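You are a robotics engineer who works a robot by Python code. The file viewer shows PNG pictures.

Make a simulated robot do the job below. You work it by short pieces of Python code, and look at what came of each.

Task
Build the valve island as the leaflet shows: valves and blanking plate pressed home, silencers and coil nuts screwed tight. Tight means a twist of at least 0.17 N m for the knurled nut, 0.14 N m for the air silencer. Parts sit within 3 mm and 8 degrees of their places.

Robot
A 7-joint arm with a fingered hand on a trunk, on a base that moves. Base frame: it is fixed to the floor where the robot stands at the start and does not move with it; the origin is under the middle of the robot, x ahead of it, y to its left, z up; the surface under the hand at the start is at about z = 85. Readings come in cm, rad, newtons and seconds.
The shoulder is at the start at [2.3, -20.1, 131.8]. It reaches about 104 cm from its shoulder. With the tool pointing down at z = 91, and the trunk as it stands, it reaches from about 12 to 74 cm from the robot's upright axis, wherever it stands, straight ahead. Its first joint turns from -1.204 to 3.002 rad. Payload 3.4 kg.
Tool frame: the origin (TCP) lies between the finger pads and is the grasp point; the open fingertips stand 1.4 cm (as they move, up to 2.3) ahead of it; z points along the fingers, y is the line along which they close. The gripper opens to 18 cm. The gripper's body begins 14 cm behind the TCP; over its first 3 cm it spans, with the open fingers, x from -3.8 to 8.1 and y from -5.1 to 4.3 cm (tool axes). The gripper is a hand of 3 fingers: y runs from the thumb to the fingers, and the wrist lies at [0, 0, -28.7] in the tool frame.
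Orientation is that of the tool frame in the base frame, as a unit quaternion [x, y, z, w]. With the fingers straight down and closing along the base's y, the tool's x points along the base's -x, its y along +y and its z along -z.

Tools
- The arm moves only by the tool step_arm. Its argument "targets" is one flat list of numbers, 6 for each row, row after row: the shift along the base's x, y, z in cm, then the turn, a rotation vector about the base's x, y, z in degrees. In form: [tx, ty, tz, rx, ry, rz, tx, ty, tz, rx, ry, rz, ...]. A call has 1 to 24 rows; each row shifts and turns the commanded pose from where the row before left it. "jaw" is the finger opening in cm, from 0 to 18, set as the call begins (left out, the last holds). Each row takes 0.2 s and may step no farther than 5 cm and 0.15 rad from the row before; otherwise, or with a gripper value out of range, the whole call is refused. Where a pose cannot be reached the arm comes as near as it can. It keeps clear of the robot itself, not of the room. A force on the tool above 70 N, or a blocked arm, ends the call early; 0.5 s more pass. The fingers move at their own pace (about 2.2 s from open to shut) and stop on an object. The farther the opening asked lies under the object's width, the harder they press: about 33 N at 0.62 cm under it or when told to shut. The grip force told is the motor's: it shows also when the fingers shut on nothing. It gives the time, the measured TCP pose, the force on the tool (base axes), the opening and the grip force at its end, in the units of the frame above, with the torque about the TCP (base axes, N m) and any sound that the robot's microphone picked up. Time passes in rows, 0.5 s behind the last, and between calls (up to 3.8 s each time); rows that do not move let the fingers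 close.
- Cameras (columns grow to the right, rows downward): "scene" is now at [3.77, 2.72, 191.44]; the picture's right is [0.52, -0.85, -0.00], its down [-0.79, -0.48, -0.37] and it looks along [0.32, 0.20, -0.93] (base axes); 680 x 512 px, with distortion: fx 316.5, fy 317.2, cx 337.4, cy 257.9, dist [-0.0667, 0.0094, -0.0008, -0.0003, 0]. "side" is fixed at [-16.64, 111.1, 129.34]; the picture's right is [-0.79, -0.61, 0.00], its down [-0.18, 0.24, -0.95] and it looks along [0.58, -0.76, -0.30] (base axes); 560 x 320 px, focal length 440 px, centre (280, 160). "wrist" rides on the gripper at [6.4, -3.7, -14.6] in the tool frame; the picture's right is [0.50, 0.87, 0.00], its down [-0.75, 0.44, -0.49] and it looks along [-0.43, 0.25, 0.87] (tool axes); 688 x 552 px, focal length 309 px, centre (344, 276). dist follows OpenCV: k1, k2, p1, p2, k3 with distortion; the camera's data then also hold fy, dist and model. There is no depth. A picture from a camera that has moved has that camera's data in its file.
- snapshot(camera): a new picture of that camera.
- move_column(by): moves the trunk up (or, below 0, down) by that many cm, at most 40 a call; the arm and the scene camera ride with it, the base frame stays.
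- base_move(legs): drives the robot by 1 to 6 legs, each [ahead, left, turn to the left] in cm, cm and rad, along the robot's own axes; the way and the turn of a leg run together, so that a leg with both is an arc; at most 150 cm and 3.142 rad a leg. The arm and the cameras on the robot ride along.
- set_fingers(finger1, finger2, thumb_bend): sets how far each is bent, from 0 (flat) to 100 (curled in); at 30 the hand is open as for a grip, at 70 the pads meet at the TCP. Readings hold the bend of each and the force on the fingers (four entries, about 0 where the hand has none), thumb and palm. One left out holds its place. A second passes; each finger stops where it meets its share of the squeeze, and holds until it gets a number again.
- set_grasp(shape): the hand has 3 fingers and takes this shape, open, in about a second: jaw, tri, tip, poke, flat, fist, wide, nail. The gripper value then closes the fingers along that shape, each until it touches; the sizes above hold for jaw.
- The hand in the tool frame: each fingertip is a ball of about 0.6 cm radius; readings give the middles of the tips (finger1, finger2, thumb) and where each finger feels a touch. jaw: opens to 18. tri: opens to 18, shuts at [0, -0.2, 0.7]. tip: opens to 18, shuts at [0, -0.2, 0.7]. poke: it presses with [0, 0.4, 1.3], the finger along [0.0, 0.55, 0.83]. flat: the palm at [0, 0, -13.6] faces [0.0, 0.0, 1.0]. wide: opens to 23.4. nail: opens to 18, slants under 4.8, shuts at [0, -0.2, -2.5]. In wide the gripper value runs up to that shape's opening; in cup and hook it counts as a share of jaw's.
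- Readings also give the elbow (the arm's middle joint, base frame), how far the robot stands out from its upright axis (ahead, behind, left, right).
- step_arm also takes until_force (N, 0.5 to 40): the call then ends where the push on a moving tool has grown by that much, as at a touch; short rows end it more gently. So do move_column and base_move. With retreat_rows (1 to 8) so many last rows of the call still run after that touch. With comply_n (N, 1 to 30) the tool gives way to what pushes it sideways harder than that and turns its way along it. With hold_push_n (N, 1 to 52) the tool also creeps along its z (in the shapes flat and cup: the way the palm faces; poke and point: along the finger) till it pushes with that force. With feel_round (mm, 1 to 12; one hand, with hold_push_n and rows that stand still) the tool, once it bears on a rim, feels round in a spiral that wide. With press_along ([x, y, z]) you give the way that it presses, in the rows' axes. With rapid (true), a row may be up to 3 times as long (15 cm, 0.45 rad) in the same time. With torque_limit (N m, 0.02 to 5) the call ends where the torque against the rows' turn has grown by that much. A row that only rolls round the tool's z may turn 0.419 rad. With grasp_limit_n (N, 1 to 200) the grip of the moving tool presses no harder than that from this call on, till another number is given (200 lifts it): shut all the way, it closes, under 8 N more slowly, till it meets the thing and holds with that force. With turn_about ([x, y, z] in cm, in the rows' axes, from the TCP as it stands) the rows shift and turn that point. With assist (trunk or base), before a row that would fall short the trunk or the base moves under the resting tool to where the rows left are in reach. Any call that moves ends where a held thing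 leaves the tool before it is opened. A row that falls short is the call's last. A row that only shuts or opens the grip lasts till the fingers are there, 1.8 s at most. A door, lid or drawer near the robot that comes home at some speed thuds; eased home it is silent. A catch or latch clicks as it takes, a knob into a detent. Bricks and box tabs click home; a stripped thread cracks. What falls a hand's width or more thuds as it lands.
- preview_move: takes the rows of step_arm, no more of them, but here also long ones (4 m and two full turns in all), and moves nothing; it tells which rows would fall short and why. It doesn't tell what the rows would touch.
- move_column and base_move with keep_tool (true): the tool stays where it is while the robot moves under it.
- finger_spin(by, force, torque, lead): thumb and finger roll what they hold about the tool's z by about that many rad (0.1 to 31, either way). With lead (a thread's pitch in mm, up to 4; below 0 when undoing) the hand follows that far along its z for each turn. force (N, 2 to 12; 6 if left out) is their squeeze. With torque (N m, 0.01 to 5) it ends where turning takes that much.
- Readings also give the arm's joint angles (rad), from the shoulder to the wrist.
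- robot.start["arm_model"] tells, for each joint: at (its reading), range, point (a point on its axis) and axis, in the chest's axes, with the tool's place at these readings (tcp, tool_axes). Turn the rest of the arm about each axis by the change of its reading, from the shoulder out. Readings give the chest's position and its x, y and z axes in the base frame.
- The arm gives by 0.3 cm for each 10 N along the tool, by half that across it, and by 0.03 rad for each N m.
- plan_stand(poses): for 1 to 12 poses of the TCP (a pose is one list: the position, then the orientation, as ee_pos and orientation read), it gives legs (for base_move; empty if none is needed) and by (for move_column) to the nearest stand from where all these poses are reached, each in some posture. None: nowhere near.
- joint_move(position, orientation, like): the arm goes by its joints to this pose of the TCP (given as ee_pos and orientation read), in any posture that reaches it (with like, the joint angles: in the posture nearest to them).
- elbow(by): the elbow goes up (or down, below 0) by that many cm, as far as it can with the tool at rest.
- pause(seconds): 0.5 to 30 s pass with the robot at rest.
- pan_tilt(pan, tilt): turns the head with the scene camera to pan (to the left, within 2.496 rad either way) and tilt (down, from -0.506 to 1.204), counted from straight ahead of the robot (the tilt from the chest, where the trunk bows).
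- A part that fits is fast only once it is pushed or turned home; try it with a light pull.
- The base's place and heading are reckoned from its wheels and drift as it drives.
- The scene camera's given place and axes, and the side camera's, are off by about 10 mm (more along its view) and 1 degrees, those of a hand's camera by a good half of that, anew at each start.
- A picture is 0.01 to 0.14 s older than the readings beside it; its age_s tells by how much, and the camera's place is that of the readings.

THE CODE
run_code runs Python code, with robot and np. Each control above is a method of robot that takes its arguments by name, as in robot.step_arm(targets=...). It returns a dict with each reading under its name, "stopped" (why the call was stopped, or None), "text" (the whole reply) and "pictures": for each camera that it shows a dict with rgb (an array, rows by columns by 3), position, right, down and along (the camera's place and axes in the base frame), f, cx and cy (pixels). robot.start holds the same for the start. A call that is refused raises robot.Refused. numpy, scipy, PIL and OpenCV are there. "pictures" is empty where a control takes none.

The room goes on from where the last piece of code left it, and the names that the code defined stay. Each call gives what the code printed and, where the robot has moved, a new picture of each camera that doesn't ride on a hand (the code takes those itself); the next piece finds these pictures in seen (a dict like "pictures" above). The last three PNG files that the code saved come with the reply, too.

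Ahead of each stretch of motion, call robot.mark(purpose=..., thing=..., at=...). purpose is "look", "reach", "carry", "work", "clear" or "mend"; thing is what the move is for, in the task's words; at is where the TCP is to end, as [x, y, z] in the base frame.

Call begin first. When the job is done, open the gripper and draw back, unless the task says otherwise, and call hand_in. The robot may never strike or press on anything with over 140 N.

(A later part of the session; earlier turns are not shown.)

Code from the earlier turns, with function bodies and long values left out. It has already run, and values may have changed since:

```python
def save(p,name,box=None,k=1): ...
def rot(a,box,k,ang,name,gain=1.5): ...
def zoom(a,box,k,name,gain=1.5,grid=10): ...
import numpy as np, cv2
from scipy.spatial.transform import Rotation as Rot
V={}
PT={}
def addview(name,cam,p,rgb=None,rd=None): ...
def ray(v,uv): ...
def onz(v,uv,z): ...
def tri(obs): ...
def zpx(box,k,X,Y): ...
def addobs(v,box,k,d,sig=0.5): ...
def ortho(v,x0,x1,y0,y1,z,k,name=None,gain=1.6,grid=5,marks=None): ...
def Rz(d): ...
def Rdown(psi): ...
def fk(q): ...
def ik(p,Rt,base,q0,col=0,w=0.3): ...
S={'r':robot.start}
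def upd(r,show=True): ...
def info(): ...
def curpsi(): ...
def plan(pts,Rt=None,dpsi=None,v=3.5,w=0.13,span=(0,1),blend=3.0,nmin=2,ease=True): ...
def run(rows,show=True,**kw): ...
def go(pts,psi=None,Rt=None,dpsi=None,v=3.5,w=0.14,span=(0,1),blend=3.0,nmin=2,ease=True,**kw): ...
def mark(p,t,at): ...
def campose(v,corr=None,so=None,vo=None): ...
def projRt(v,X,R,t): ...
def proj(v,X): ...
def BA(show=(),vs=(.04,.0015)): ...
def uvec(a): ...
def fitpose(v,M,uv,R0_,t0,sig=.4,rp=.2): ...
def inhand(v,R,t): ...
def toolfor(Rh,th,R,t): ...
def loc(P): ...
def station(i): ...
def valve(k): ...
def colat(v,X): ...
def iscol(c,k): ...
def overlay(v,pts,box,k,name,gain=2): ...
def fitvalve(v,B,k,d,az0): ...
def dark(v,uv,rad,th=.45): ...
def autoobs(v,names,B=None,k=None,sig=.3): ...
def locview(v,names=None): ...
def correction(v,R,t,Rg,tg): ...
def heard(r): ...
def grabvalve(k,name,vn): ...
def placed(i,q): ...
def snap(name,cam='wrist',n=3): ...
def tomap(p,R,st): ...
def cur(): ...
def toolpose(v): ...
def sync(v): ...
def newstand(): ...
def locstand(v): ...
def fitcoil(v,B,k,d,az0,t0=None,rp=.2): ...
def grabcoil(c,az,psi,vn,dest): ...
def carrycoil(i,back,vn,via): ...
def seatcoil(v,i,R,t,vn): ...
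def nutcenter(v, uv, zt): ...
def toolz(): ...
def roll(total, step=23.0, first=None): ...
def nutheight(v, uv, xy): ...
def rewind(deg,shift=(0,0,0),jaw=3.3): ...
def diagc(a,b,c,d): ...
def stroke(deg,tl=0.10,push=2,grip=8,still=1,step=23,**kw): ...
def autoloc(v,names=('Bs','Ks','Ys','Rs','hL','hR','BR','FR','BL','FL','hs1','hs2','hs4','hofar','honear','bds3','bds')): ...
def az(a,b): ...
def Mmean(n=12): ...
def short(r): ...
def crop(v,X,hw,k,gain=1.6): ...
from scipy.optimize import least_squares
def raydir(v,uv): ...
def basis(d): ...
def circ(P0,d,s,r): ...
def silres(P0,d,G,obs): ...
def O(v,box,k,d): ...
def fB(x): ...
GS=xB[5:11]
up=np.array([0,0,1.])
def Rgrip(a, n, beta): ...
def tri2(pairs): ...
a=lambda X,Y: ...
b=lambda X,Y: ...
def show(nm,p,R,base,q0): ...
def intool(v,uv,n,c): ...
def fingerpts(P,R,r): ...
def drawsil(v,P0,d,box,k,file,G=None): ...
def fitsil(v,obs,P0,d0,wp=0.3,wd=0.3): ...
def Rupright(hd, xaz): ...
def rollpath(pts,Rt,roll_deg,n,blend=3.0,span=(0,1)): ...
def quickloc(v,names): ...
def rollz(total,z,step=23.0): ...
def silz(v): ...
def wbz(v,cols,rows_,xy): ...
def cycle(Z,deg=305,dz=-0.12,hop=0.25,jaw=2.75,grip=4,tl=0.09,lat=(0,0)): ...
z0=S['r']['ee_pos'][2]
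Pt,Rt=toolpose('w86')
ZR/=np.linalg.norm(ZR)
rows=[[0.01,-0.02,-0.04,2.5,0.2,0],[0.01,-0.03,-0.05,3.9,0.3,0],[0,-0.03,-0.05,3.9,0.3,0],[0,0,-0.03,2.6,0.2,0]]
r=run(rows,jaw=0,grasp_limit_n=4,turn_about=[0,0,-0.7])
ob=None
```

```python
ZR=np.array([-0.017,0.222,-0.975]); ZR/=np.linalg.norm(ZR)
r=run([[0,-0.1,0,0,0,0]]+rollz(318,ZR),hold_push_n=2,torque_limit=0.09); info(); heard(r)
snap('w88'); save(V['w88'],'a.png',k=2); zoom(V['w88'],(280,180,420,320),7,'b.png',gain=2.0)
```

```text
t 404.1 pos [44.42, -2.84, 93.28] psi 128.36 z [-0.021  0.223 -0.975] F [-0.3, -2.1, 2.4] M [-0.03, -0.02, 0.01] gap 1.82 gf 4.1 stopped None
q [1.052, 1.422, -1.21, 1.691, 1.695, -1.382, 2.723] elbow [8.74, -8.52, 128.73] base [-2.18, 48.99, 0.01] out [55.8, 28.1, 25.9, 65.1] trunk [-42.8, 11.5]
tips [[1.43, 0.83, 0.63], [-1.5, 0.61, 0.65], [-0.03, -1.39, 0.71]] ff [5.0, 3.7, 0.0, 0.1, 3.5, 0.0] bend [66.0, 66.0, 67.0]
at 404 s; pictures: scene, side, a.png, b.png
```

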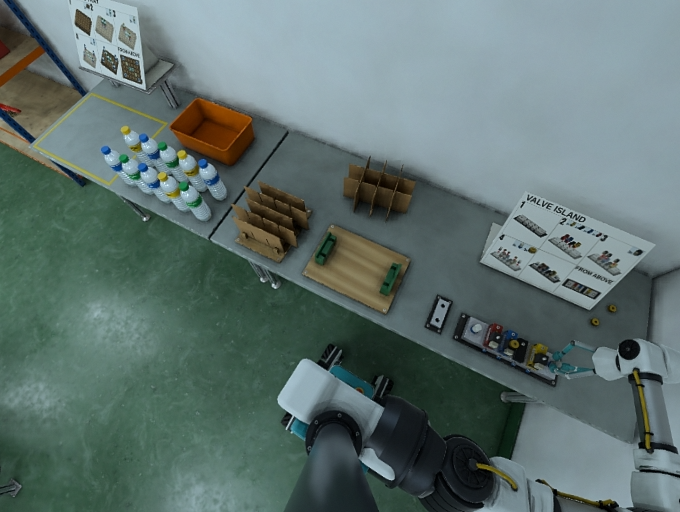

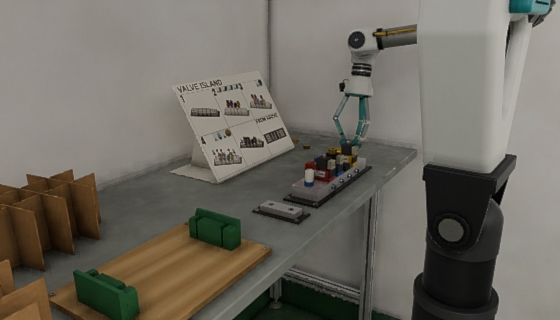

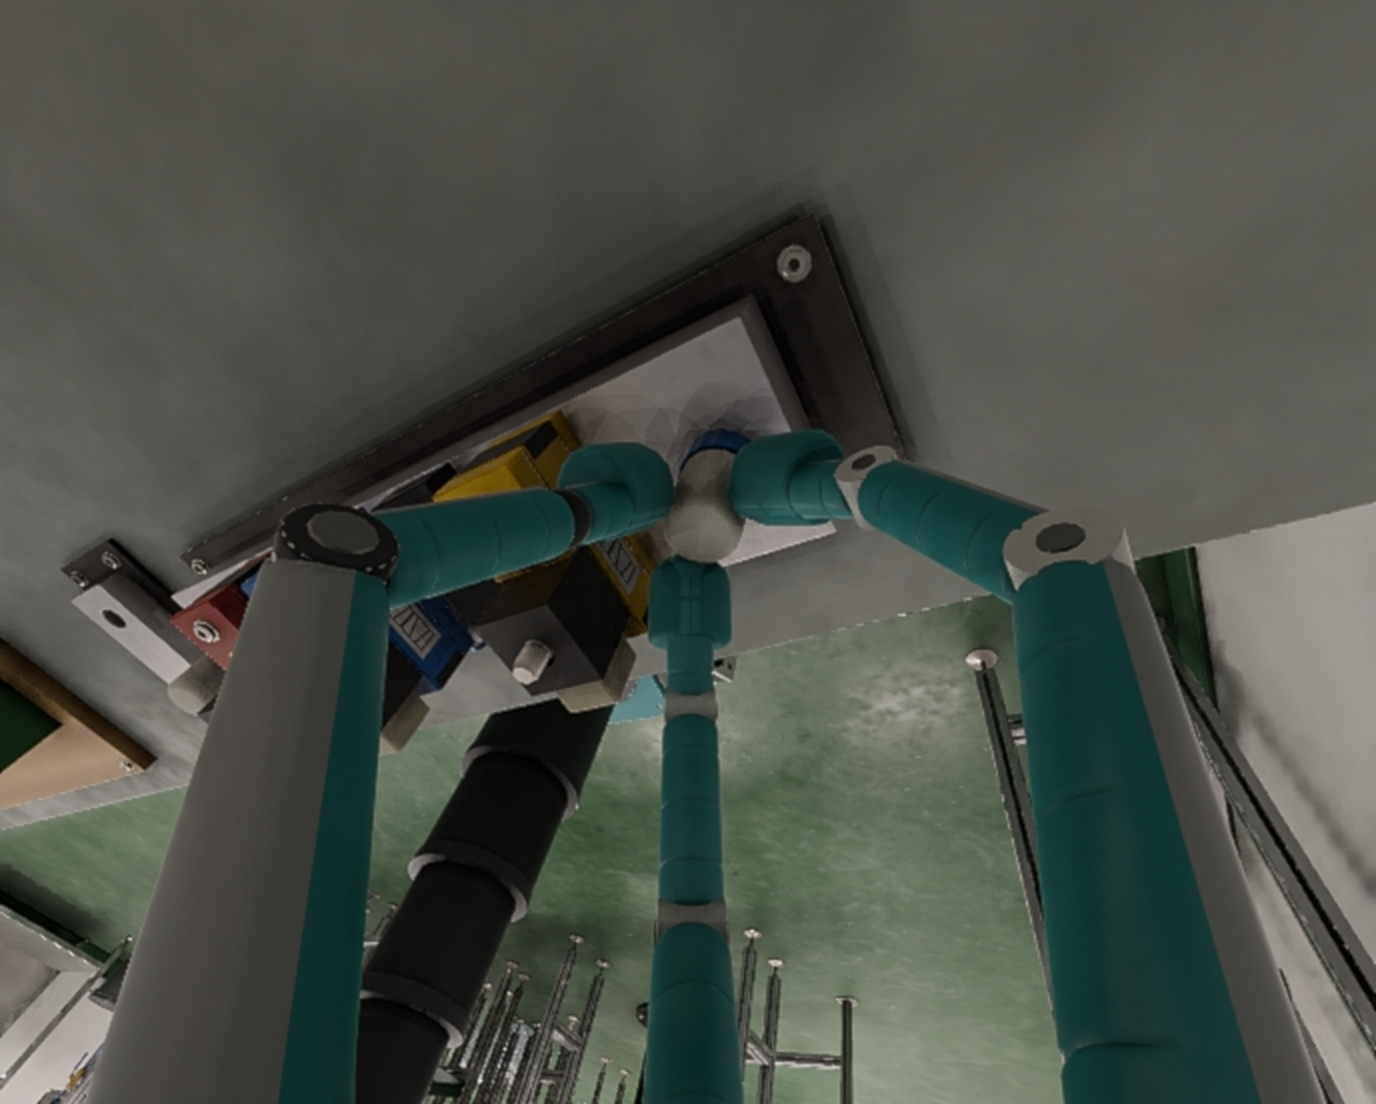

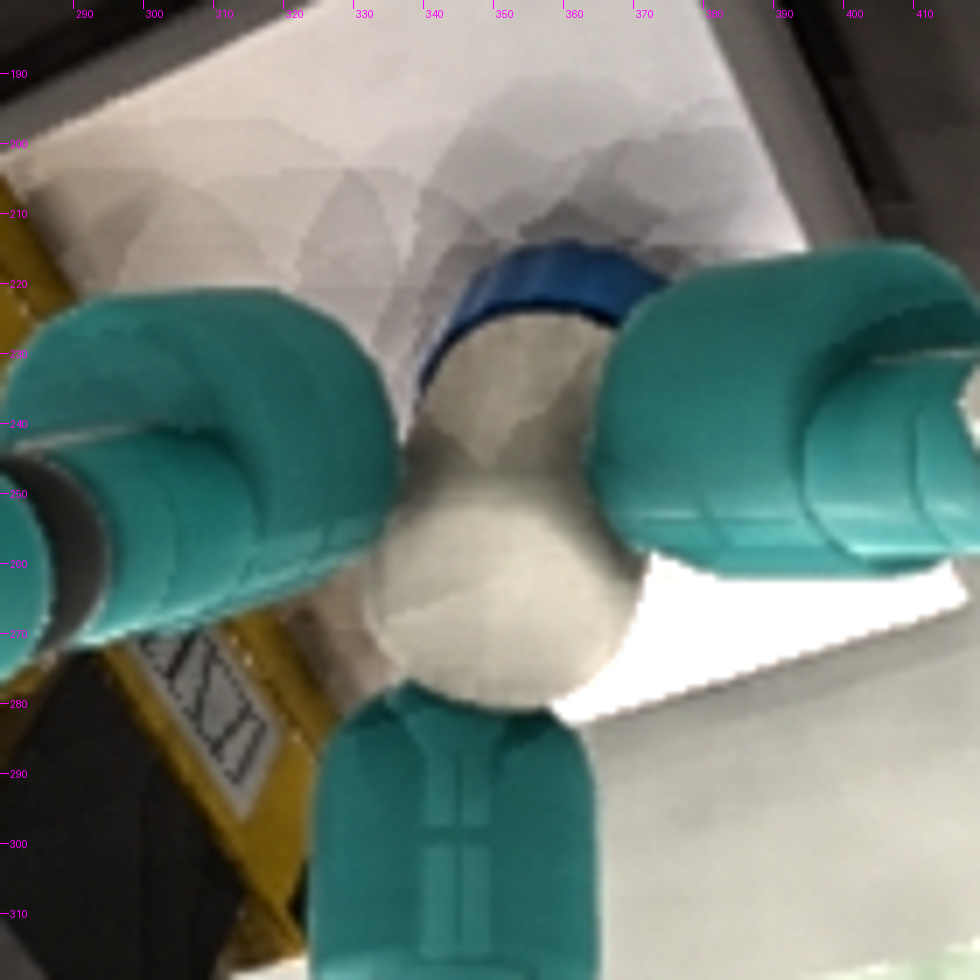

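```python
autoobs('w88',{'BR':(794,263),'BL':(198,565),'Rs':(203,632),'hofar':(113,617),'hs1':(111,558),'bds3':(128,765)})
addobs('w88',(0,0),2,{'Yst':(523,676)},sig=0.7)
locview('w88'); Pt,Rt=toolpose('w88'); print(Pt,Rt[:,2],Pt+0.7*Rt[:,2])
ob=O('w88',(280,180),7,{'w':[(362,590),(642,585),(412,420)],'wb':[(440,365),(485,323),(535,311),(580,316),(610,328)],'cb':[(510,255),(570,240),(640,262)],'top':[(385,655),(440,697),(510,710),(580,690),(628,635)]})
def fitz(v,ob,xy,z0):
    s=least_squares(lambda x:np.r_[silres(x,up,GS,ob),(x[:2]-xy)/0.04*0.5],np.r_[xy,z0],loss='soft_l1',f_scale=0.5); print('shoulder',s.x.round(2),np.round(s.fun,1)); return s.x
fitz('w88',ob,PT['hR'][:2],88.8)
zoom(V['w88'],(220,270,330,365),9,'a.png',gain=3)
```

```text
[('BR', [0.0, 1.0]), ('BL', [3.1, -1.1]), ('Rs', [-0.6, 1.2]), ('hofar', [0.7, 1.0]), ('hs1', [2.1, 1.0]), ('bds3', [0.7, 0.1])]
view off [-0.001 -0.127 -0.165  0.007 -0.003  0.001] [('BR', 0.1), ('BL', 3.1), ('Rs', 1.0), ('hofar', 1.6), ('hs1', 1.9), ('bds3', 0.1), ('Yst', 0.4)]
[44.409 -3.334 93.056] [-0.015  0.227 -0.974] [44.399 -3.176 92.374]
shoulder [44.24 -3.23 88.71] [-3.1 -0.4  0.2  0.1  0.3  0.2  0.1  0.1 -0.4  0.1 -0.3  0.2  0.2 -0.1 -0.1  0.9  0.  -0. ]
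at 404 s; pictures: a.png
```

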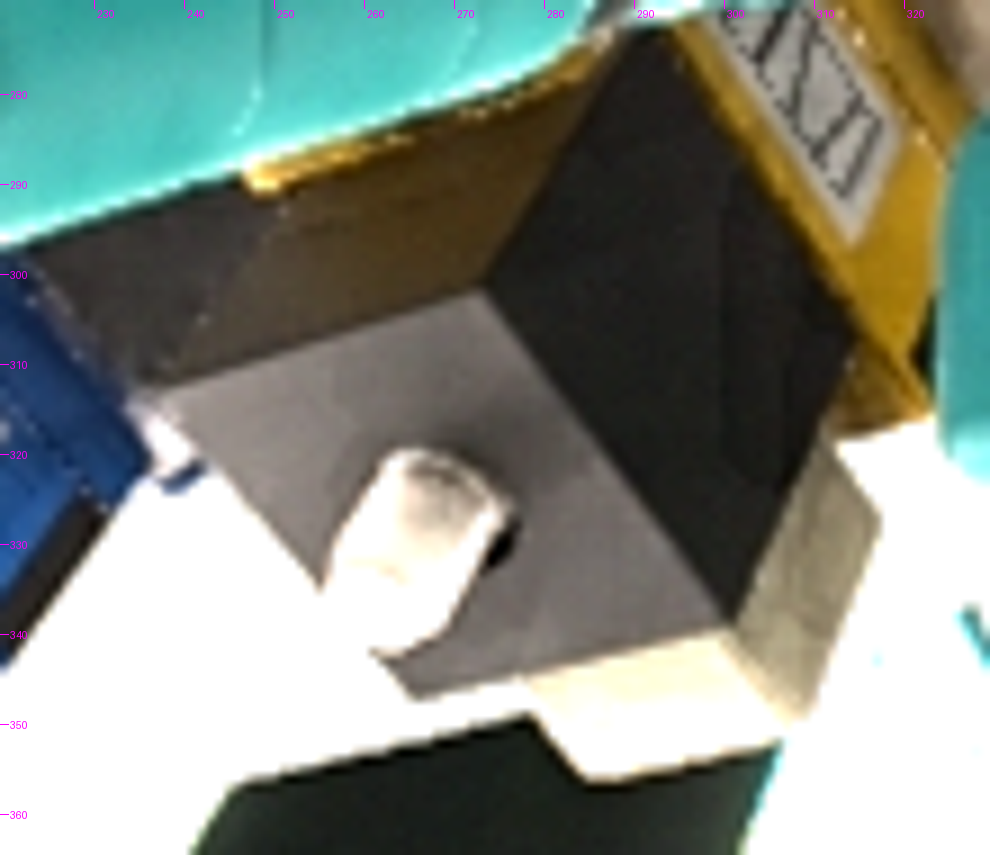

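```python
r=run([[0,0,0,0,0,0],[-0.13,-0.05,0.0,0,0,0]]+rollz(-318,ZR)+[[0,0,-0.3,0,0,0]],jaw=2.75); heard(r)
r=run([[0,0,0,0,0,0]]*2+rollz(325,ZR),jaw=0,grasp_limit_n=4,torque_limit=0.09); heard(r); print('   ff',r['finger forces'],'q7',r['joint angles'][6])
for i in range(2):
    if r['stopped']: break
    r=cycle(ZR,deg=325,dz=-0.13)
snap('w89'); save(V['w89'],'a.png',k=2); zoom(V['w89'],(280,180,420,320),7,'b.png',gain=2.0)
```

```text
t 408.9 pos [44.36, -2.82, 92.89] psi 85.19 z [-0.019  0.226 -0.974] F [-0.8, 0.8, -0.5] M [0.03, -0.03, 0.02] gap 2.67 gf 0.1 stopped None
t 413.4 pos [44.37, -2.69, 92.94] psi 121.12 z [-0.016  0.224 -0.974] F [1.8, -0.5, 1.5] M [-0.09, -0.04, -0.01] gap 1.93 gf 3.8 stopped None
   ff [5.7, 3.8, 0.1, 0.0, 3.4, 0.1] q7 2.84
t 423.1 pos [44.44, -2.86, 92.79] psi 120.95 z [-0.017  0.223 -0.975] F [0.9, -1.9, -0.8] M [-0.05, -0.04, 0.01] gap 1.93 gf 3.5 stopped None
   ff [4.3, 3.4, 0.0, 0.1, 2.8, 0.0] q7 2.847
t 432.6 pos [44.23, -2.95, 92.62] psi 121.19 z [-0.022  0.223 -0.975] F [0.8, -0.5, 0.8] M [-0.03, -0.04, 0.05] gap 1.92 gf 3.4 stopped None
   ff [3.6, 2.7, 0.1, 0.0, 3.2, 0.0] q7 2.838
at 433 s; pictures: scene, side, a.png, b.png
```

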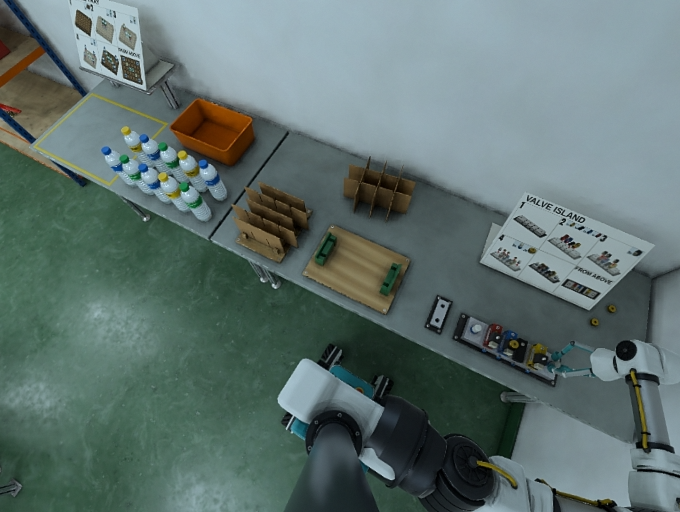

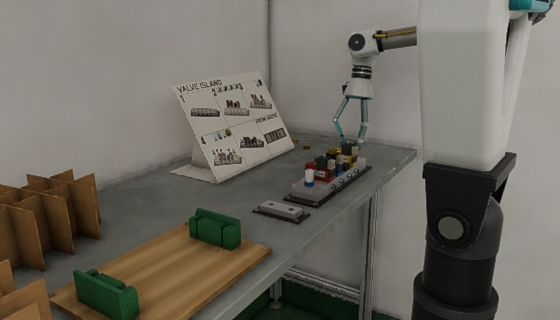

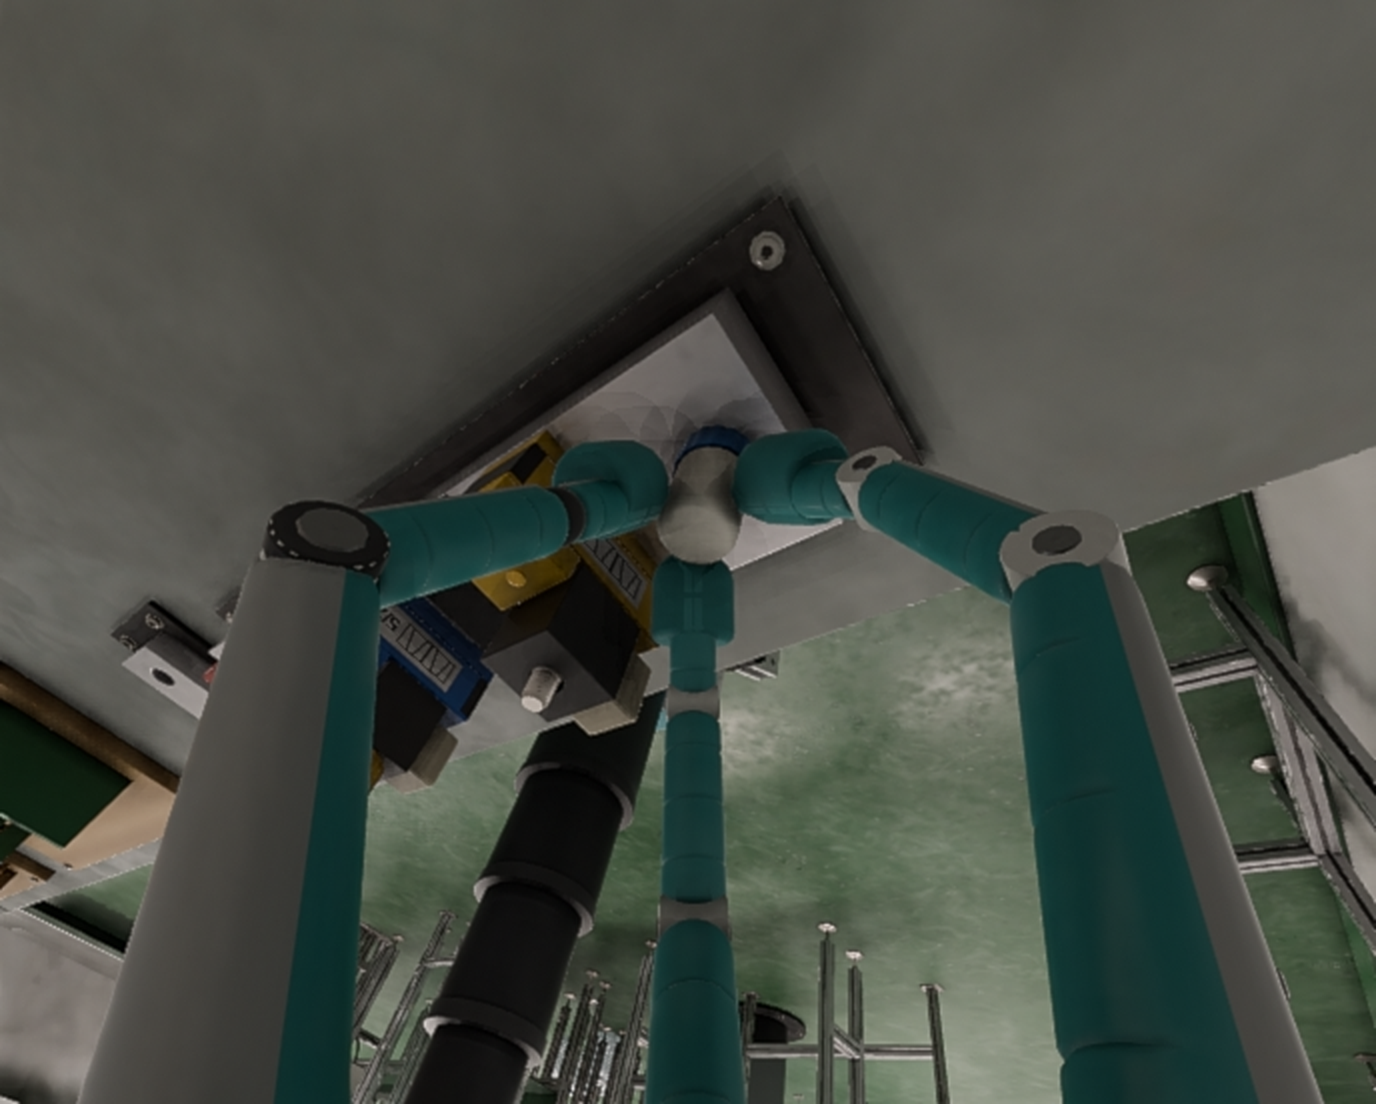

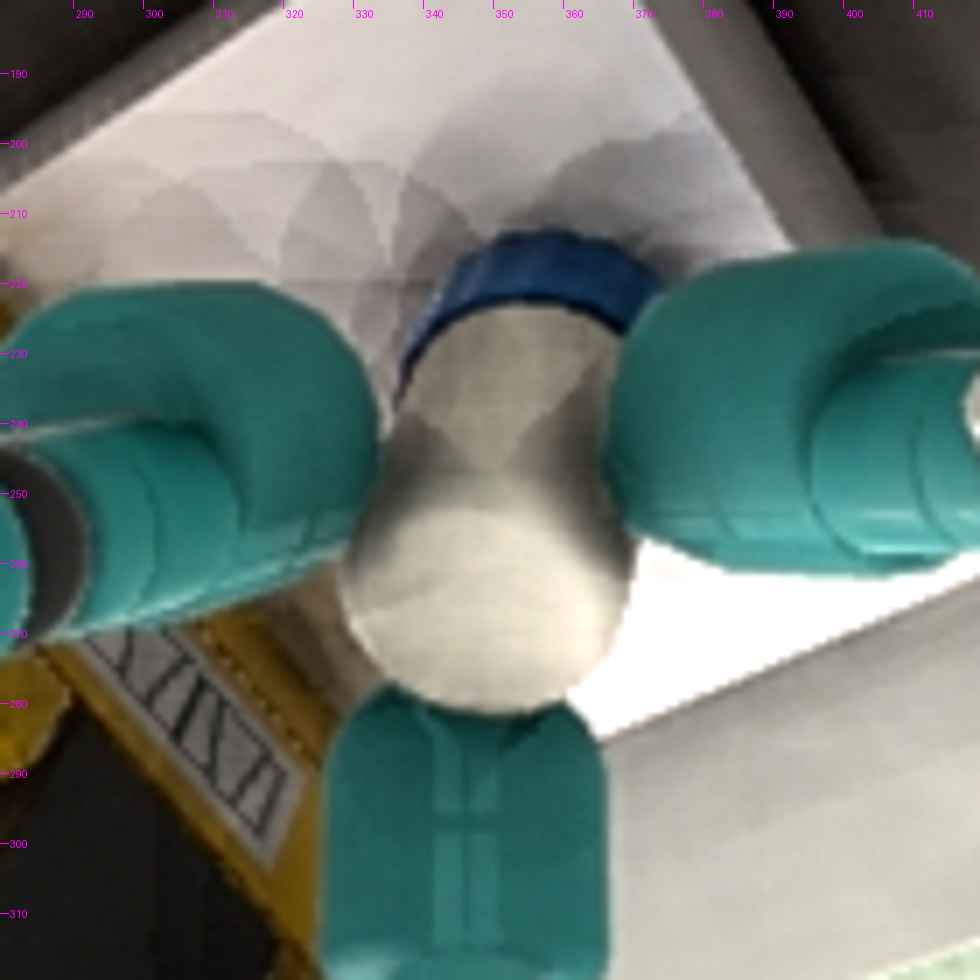

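```python
autoobs('w89',{'BR':(766,251),'hofar':(163,677)})
addobs('w89',(0,0),2,{'Yst':(533,704)},sig=0.7)
locview('w89'); Pt,Rt=toolpose('w89'); print(Pt,Rt[:,2],Pt+0.7*Rt[:,2])
ob=O('w89',(280,180),7,{'w':[(343,590),(633,570),(393,425)],'wb':[(420,360),(465,318),(520,304),(575,312),(615,333)],'cb':[(490,243),(550,228),(630,252)],'top':[(360,650),(420,700),(495,716),(565,692),(617,635)]})
fitz('w89',ob,PT['hR'][:2],88.4)
P=[onz(V['w88'],zpx((220,270),9,*q),94.38) for q in [(483,287),(152,392),(415,701),(733,626)]]
print('yellow coil',np.round([az(P[3],P[0]),az(P[2],P[1]),az(P[0],P[1])-90,az(P[3],P[2])-90],1))
```

```text
[('BR', [0.4, 0.6]), ('hofar', [0.1, 0.2])]
view off [ 0.041 -0.048 -0.009  0.    -0.001  0.   ] [('BR', 0.1), ('hofar', 0.0), ('Yst', 0.3)]
[44.275 -3.313 92.504] [-0.019  0.222 -0.975] [44.261 -3.158 91.821]
shoulder [44.25 -3.22 88.45] [-2.4 -0.6 -0.1  0.2  0.2  0.1  0.1  0.1 -0.2  0.1 -0.1  0.4  0.3  0.  -0.7  0.7  0.2  0.1]
yellow coil [4.4 5.7 4.8 4.7]
at 433 s; pictures: none, as the robot has not moved
```

```python
r=run([[0,0,0,0,0,0],[0,-0.05,0.25,0,0,0]]+rollz(-322,ZR)+[[0,0,-0.3,0,0,0]],jaw=2.75); heard(r)
r=run([[0,0,0,0,0,0]]*2+rollz(300,ZR,step=16),jaw=0,grasp_limit_n=6,torque_limit=0.08); heard(r); info(); print(r['touch'])
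snap('w90'); save(V['w90'],'a.png',k=2); zoom(V['w90'],(280,180,420,320),7,'b.png',gain=2.0)
```

```text
t 437.3 pos [44.33, -2.91, 92.52] psi 82.17 z [-0.019  0.229 -0.973] F [0.0, 0.2, -0.8] M [0.01, -0.02, 0.01] gap 2.85 gf 0.0 stopped None
t 441.7 pos [44.38, -2.93, 92.55] psi -142.95 z [-0.022  0.217 -0.976] F [2.3, 0.4, 0.0] M [-0.03, -0.04, 0.09] gap 2.15 gf 6.6 stopped stopped in row 18: the torque grew by the amount asked; the commanded pose is now the measured one
q [0.972, 1.414, -1.141, 1.689, 1.674, -1.377, 1.15] elbow [8.72, -8.61, 128.57] base [-2.19, 48.99, 0.01] out [53.0, 28.1, 25.9, 65.1] trunk [-43.0, 11.2]
tips [[1.26, 0.75, 0.72], [-1.32, 0.99, 0.75], [0.03, -1.46, 0.61]] ff [4.9, 6.8, 0.0, 0.0, 5.3, 0.0] bend [66.0, 66.0, 65.0]
[[0.95, 0.48, 0.57], [-0.97, 0.72, 0.75], [0.02, -1.13, 0.56]]
at 442 s; pictures: scene, side, a.png, b.png
```

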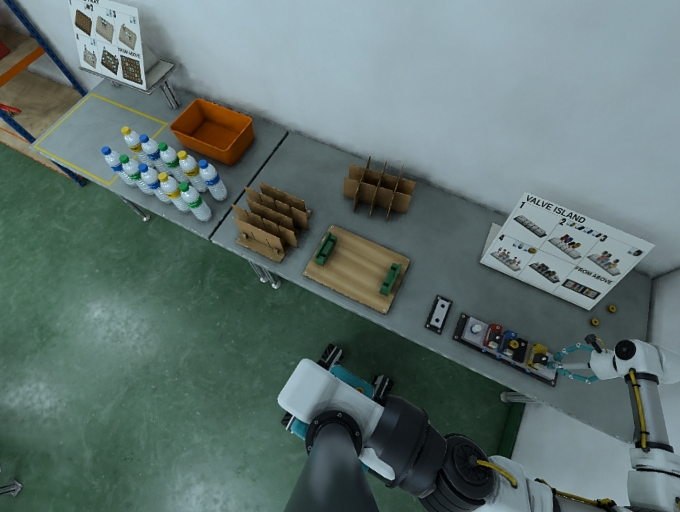

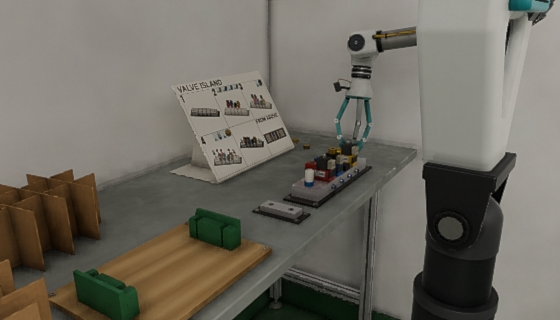

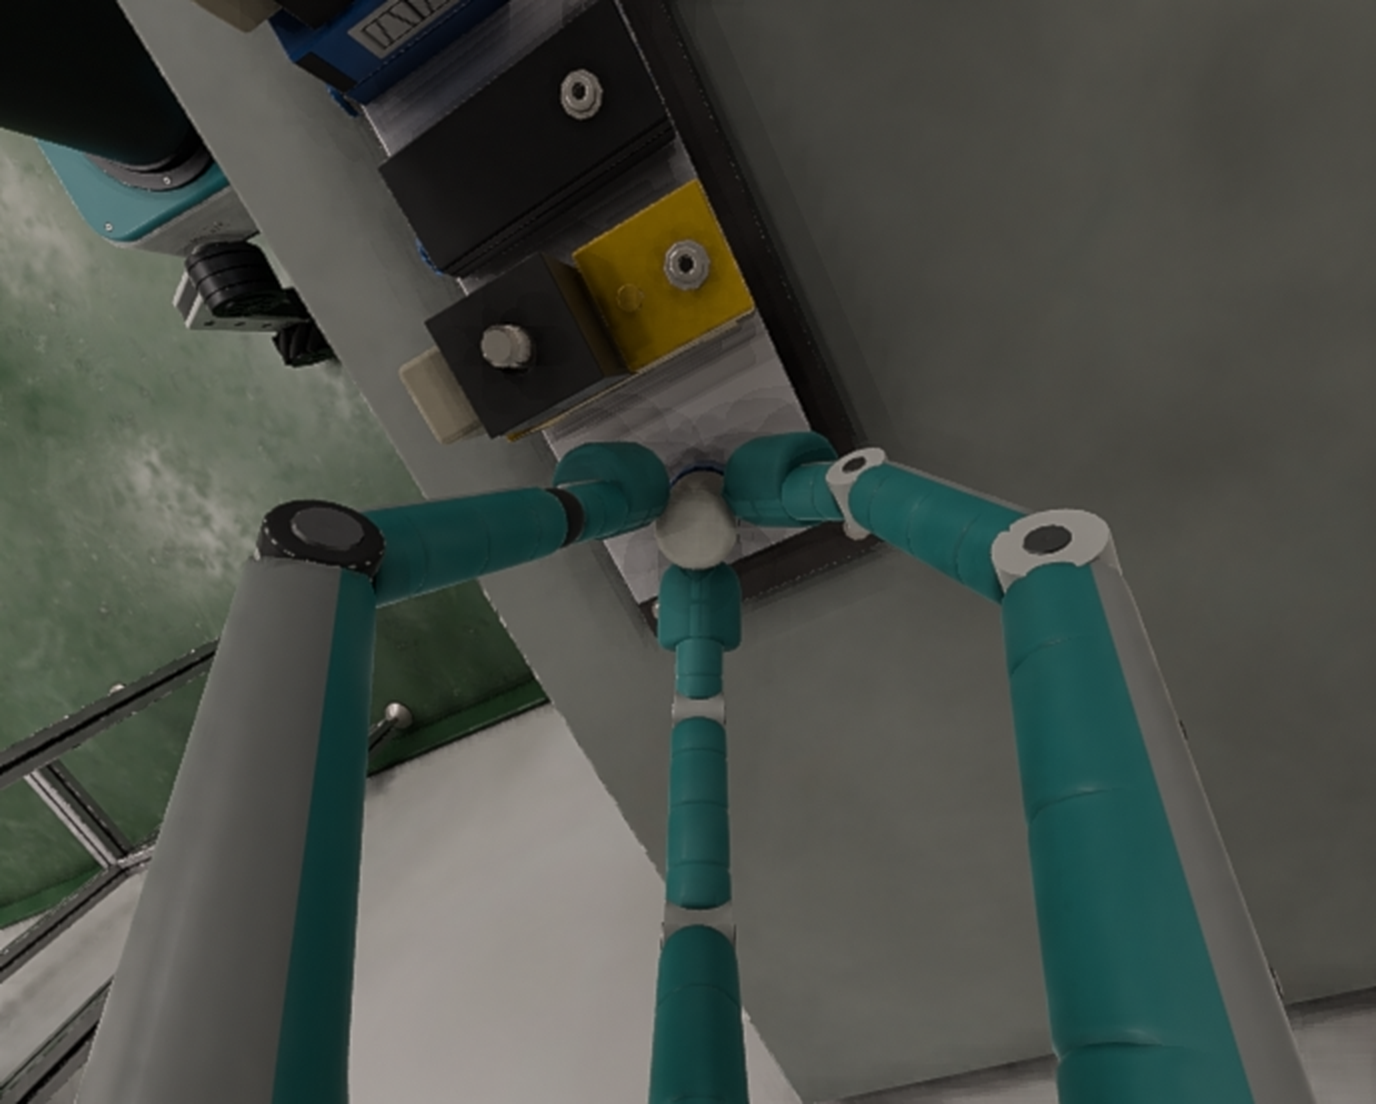

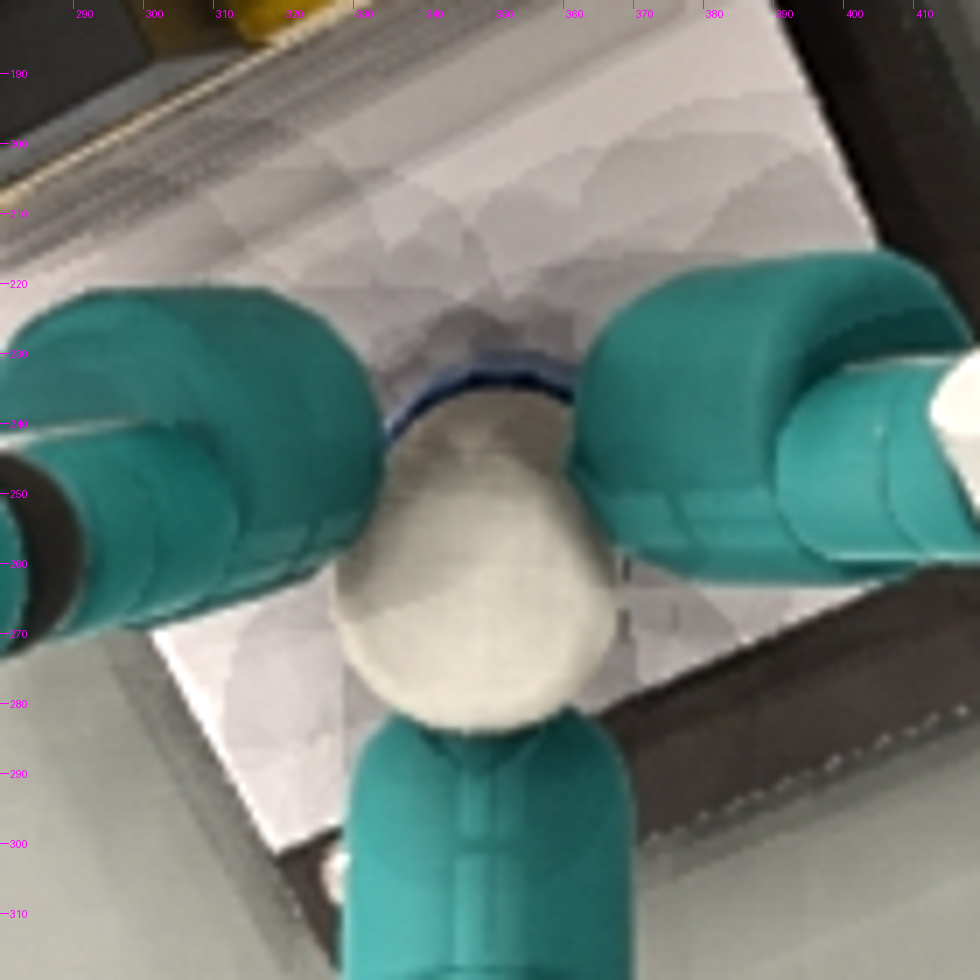

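```python
autoobs('w90',{'Ks':(580,92),'Ys':(686,263)})
addobs('w90',(0,0),2,{'Yst':(500,348)},sig=0.6)
locview('w90'); Pt,Rt=toolpose('w90'); print(Pt,Rt[:,2],Pt+0.7*Rt[:,2]); sync('w90')
tg=np.array([PT['hR'][0],PT['hR'][1],92.45])
# first turn back while leaning, then stand upright
rows=[[0,0,0,0,0,0]]+rollz(-40,toolz(),step=14)
Rmid=Rot.from_rotvec(np.radians(-40)*toolz()).as_matrix()@Rt
rv=np.degrees(Rot.from_matrix(Rdown(-83)@Rmid.T).as_rotvec()); d=tg-Pt; print(rv,d)
w=np.array([.3,.3,.27,.13]); rows+= [[*(d*k),*(rv*k)] for k in w]
r=run(rows,jaw=2.75); info(); heard(r)
snap('w91'); zoom(V['w91'],(280,180,420,320),7,'b.png',gain=2.0); save(V['w91'],'a.png',k=2)
assert max(r['finger forces'])<1.0
r=run([[0,0,0,0,0,0]]*3,jaw=0,grasp_limit_n=16); info(); print(r['touch'])
```

```text
[('Ks', [-0.7, -0.5]), ('Ys', [-0.1, 0.5])]
view off [ 0.028  0.084 -0.025 -0.004 -0.001 -0.005] [('Ks', 0.3), ('Ys', 0.1), ('Yst', 1.8)]
[44.329 -3.298 92.524] [-0.017  0.212 -0.977] [44.317 -3.149 91.84 ]
[-12.232  -3.013  19.929] [-0.095  0.07  -0.074]
t 444.8 pos [44.3, -2.92, 92.4] psi -81.97 z [-0.007  0.001 -1.   ] F [-0.3, -1.0, 0.4] M [0.02, 0.0, 0.02] gap 2.96 gf 0.0 stopped None
q [0.934, 1.412, -1.14, 1.859, 1.415, -1.407, 0.311] elbow [8.76, -8.5, 128.17] base [-2.19, 48.99, 0.01] out [51.1, 28.0, 25.9, 65.6] trunk [-43.0, 11.2]
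tips [[1.77, 1.05, 0.68], [-1.75, 1.15, 0.62], [-0.03, -2.09, 0.78]] ff [0.0, 0.1, 0.0, 0.0, 0.1, 0.0] bend [64.0, 64.0, 63.0]
t 446.3 pos [44.35, -2.91, 92.39] psi -81.89 z [-0.006  0.002 -1.   ] F [-0.4, -0.3, -0.2] M [0.02, -0.01, 0.0] gap 1.99 gf 11.1 stopped None
q [0.934, 1.412, -1.14, 1.859, 1.415, -1.405, 0.309] elbow [8.33, -8.44, 128.18] base [-2.19, 48.99, 0.01] out [51.1, 28.0, 25.9, 65.6] trunk [-43.0, 11.2]
tips [[1.3, 0.72, 0.71], [-1.3, 0.67, 0.67], [-0.09, -1.42, 0.55]] ff [10.1, 9.8, 0.0, 0.0, 9.9, 0.1] bend [66.0, 66.0, 65.0]
[[0.84, 0.53, 0.75], [-0.91, 0.44, 0.75], [-0.02, -1.05, 0.65]]
at 446 s; pictures: scene, side, b.png, a.png
```

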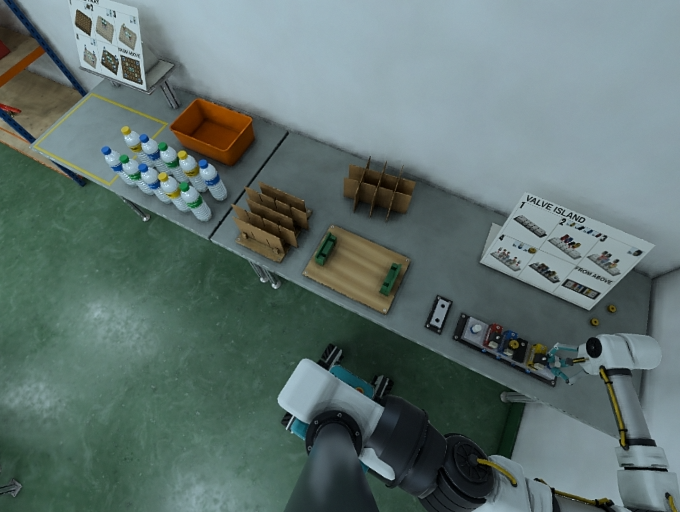

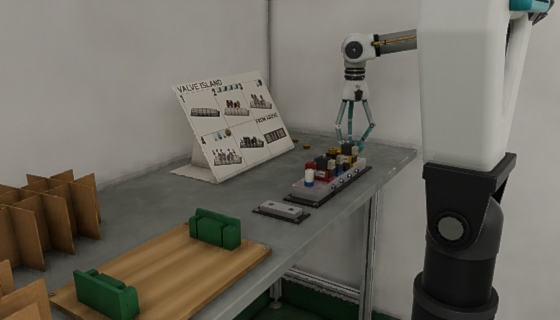

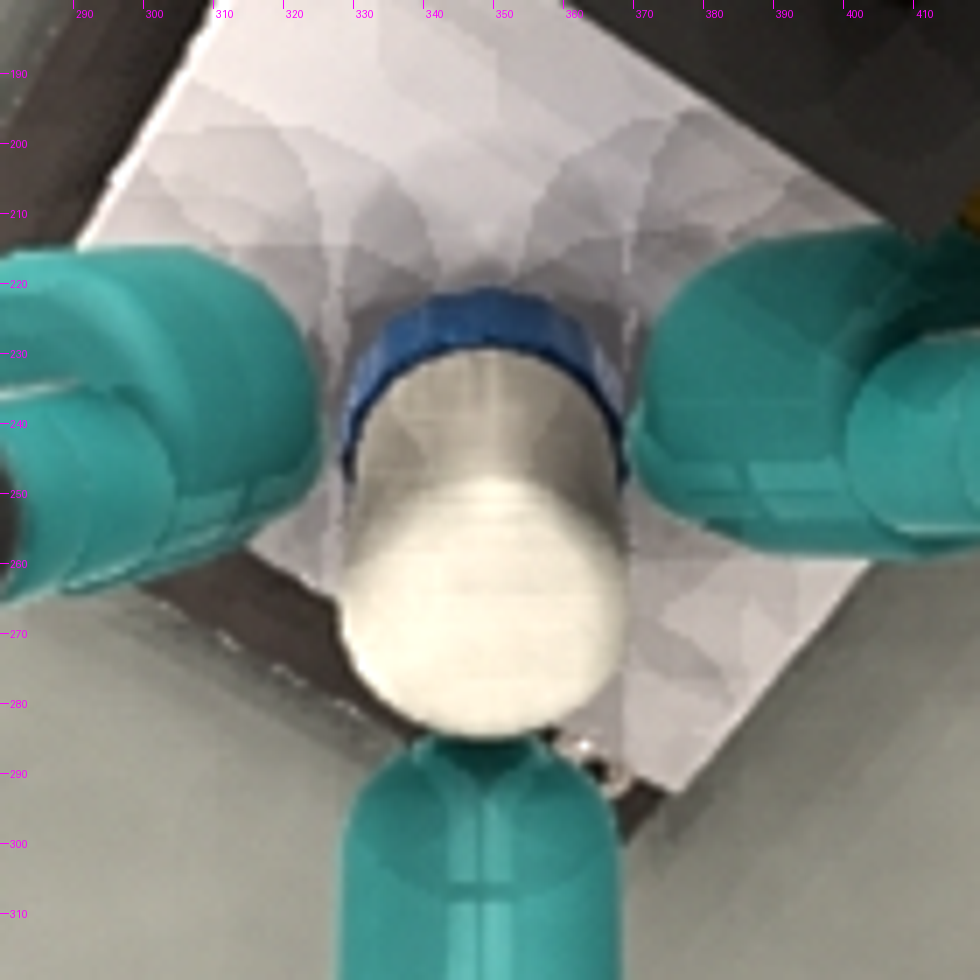

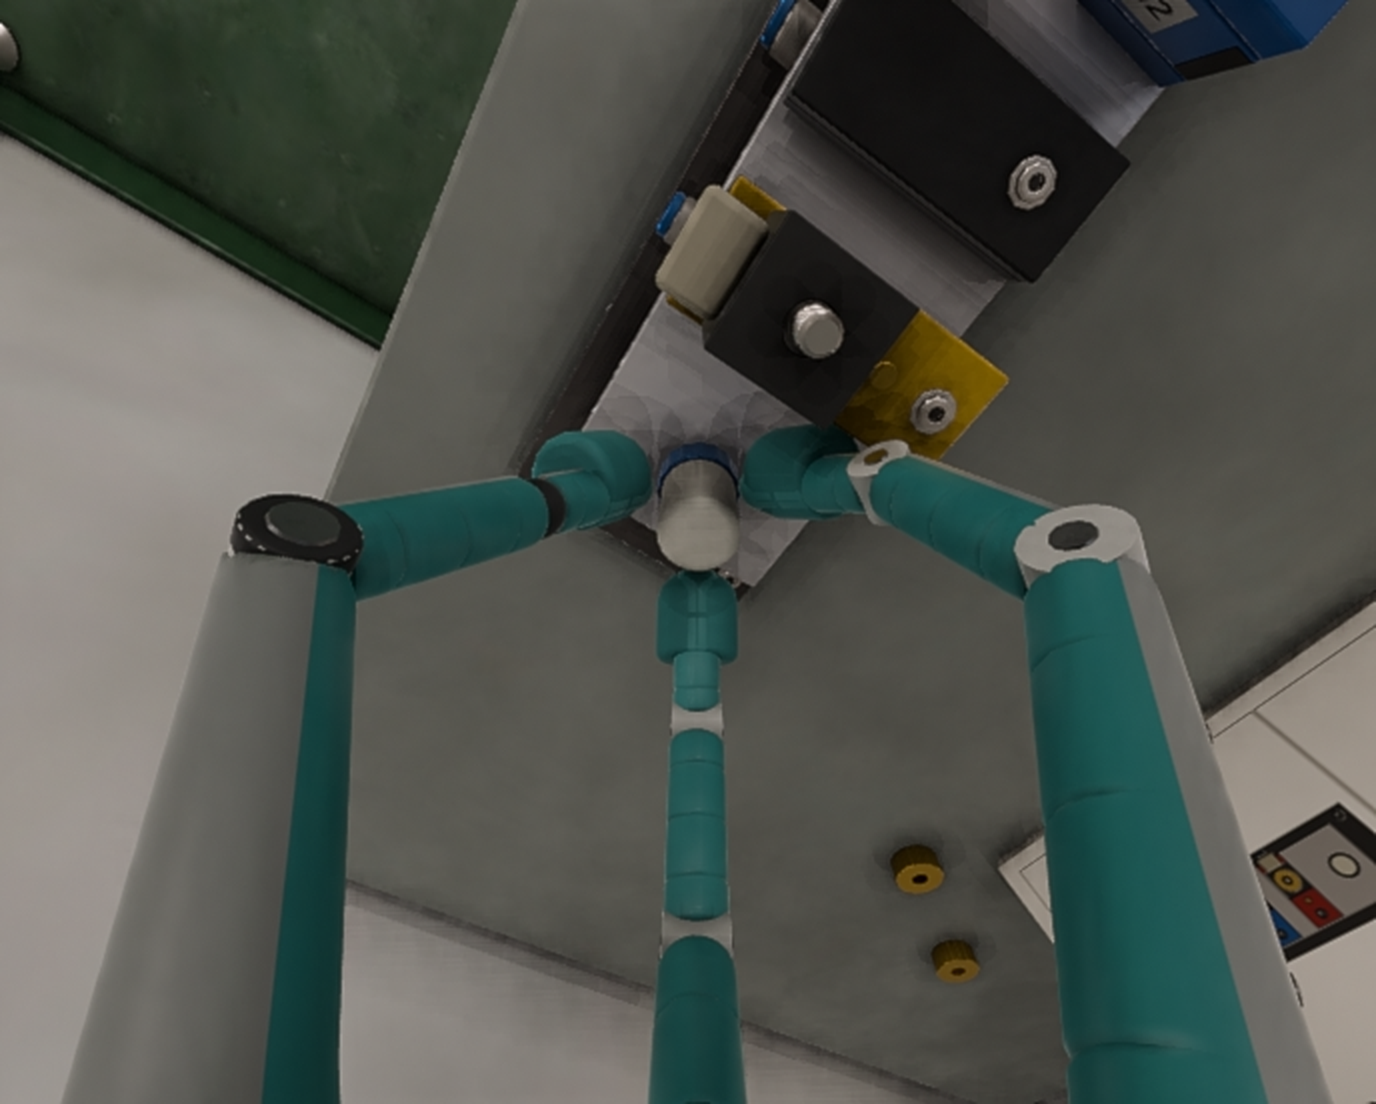

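```python
r=run([[0,0,0,0,0,-4.2]]*12,torque_limit=0.185); info(); print(r['touch']); heard(r)
snap('w92'); save(V['w92'],'a.png',k=2)
```

```text
t 448.4 pos [44.23, -2.98, 92.31] psi -104.13 z [-0.001  0.012 -1.   ] F [0.7, -1.8, -0.2] M [0.03, -0.04, 0.18] gap 2.03 gf 16.0 stopped stopped in row 7: the torque grew by the amount asked; the commanded pose is now the measured one
q [0.915, 1.415, -1.119, 1.857, 1.422, -1.401, 0.689] elbow [8.12, -8.33, 127.88] base [-2.19, 48.99, 0.01] out [51.2, 28.1, 25.9, 65.7] trunk [-43.0, 11.2]
tips [[1.4, 0.49, 0.71], [-1.07, 0.91, 0.59], [-0.09, -1.42, 0.55]] ff [16.4, 15.3, 0.0, 0.0, 15.8, 0.0] bend [66.0, 67.0, 65.0]
[[1.15, 0.39, 0.66], [-0.76, 0.76, 0.6], [0.05, -1.11, 0.59]]
at 448 s; pictures: scene, side, a.png
```

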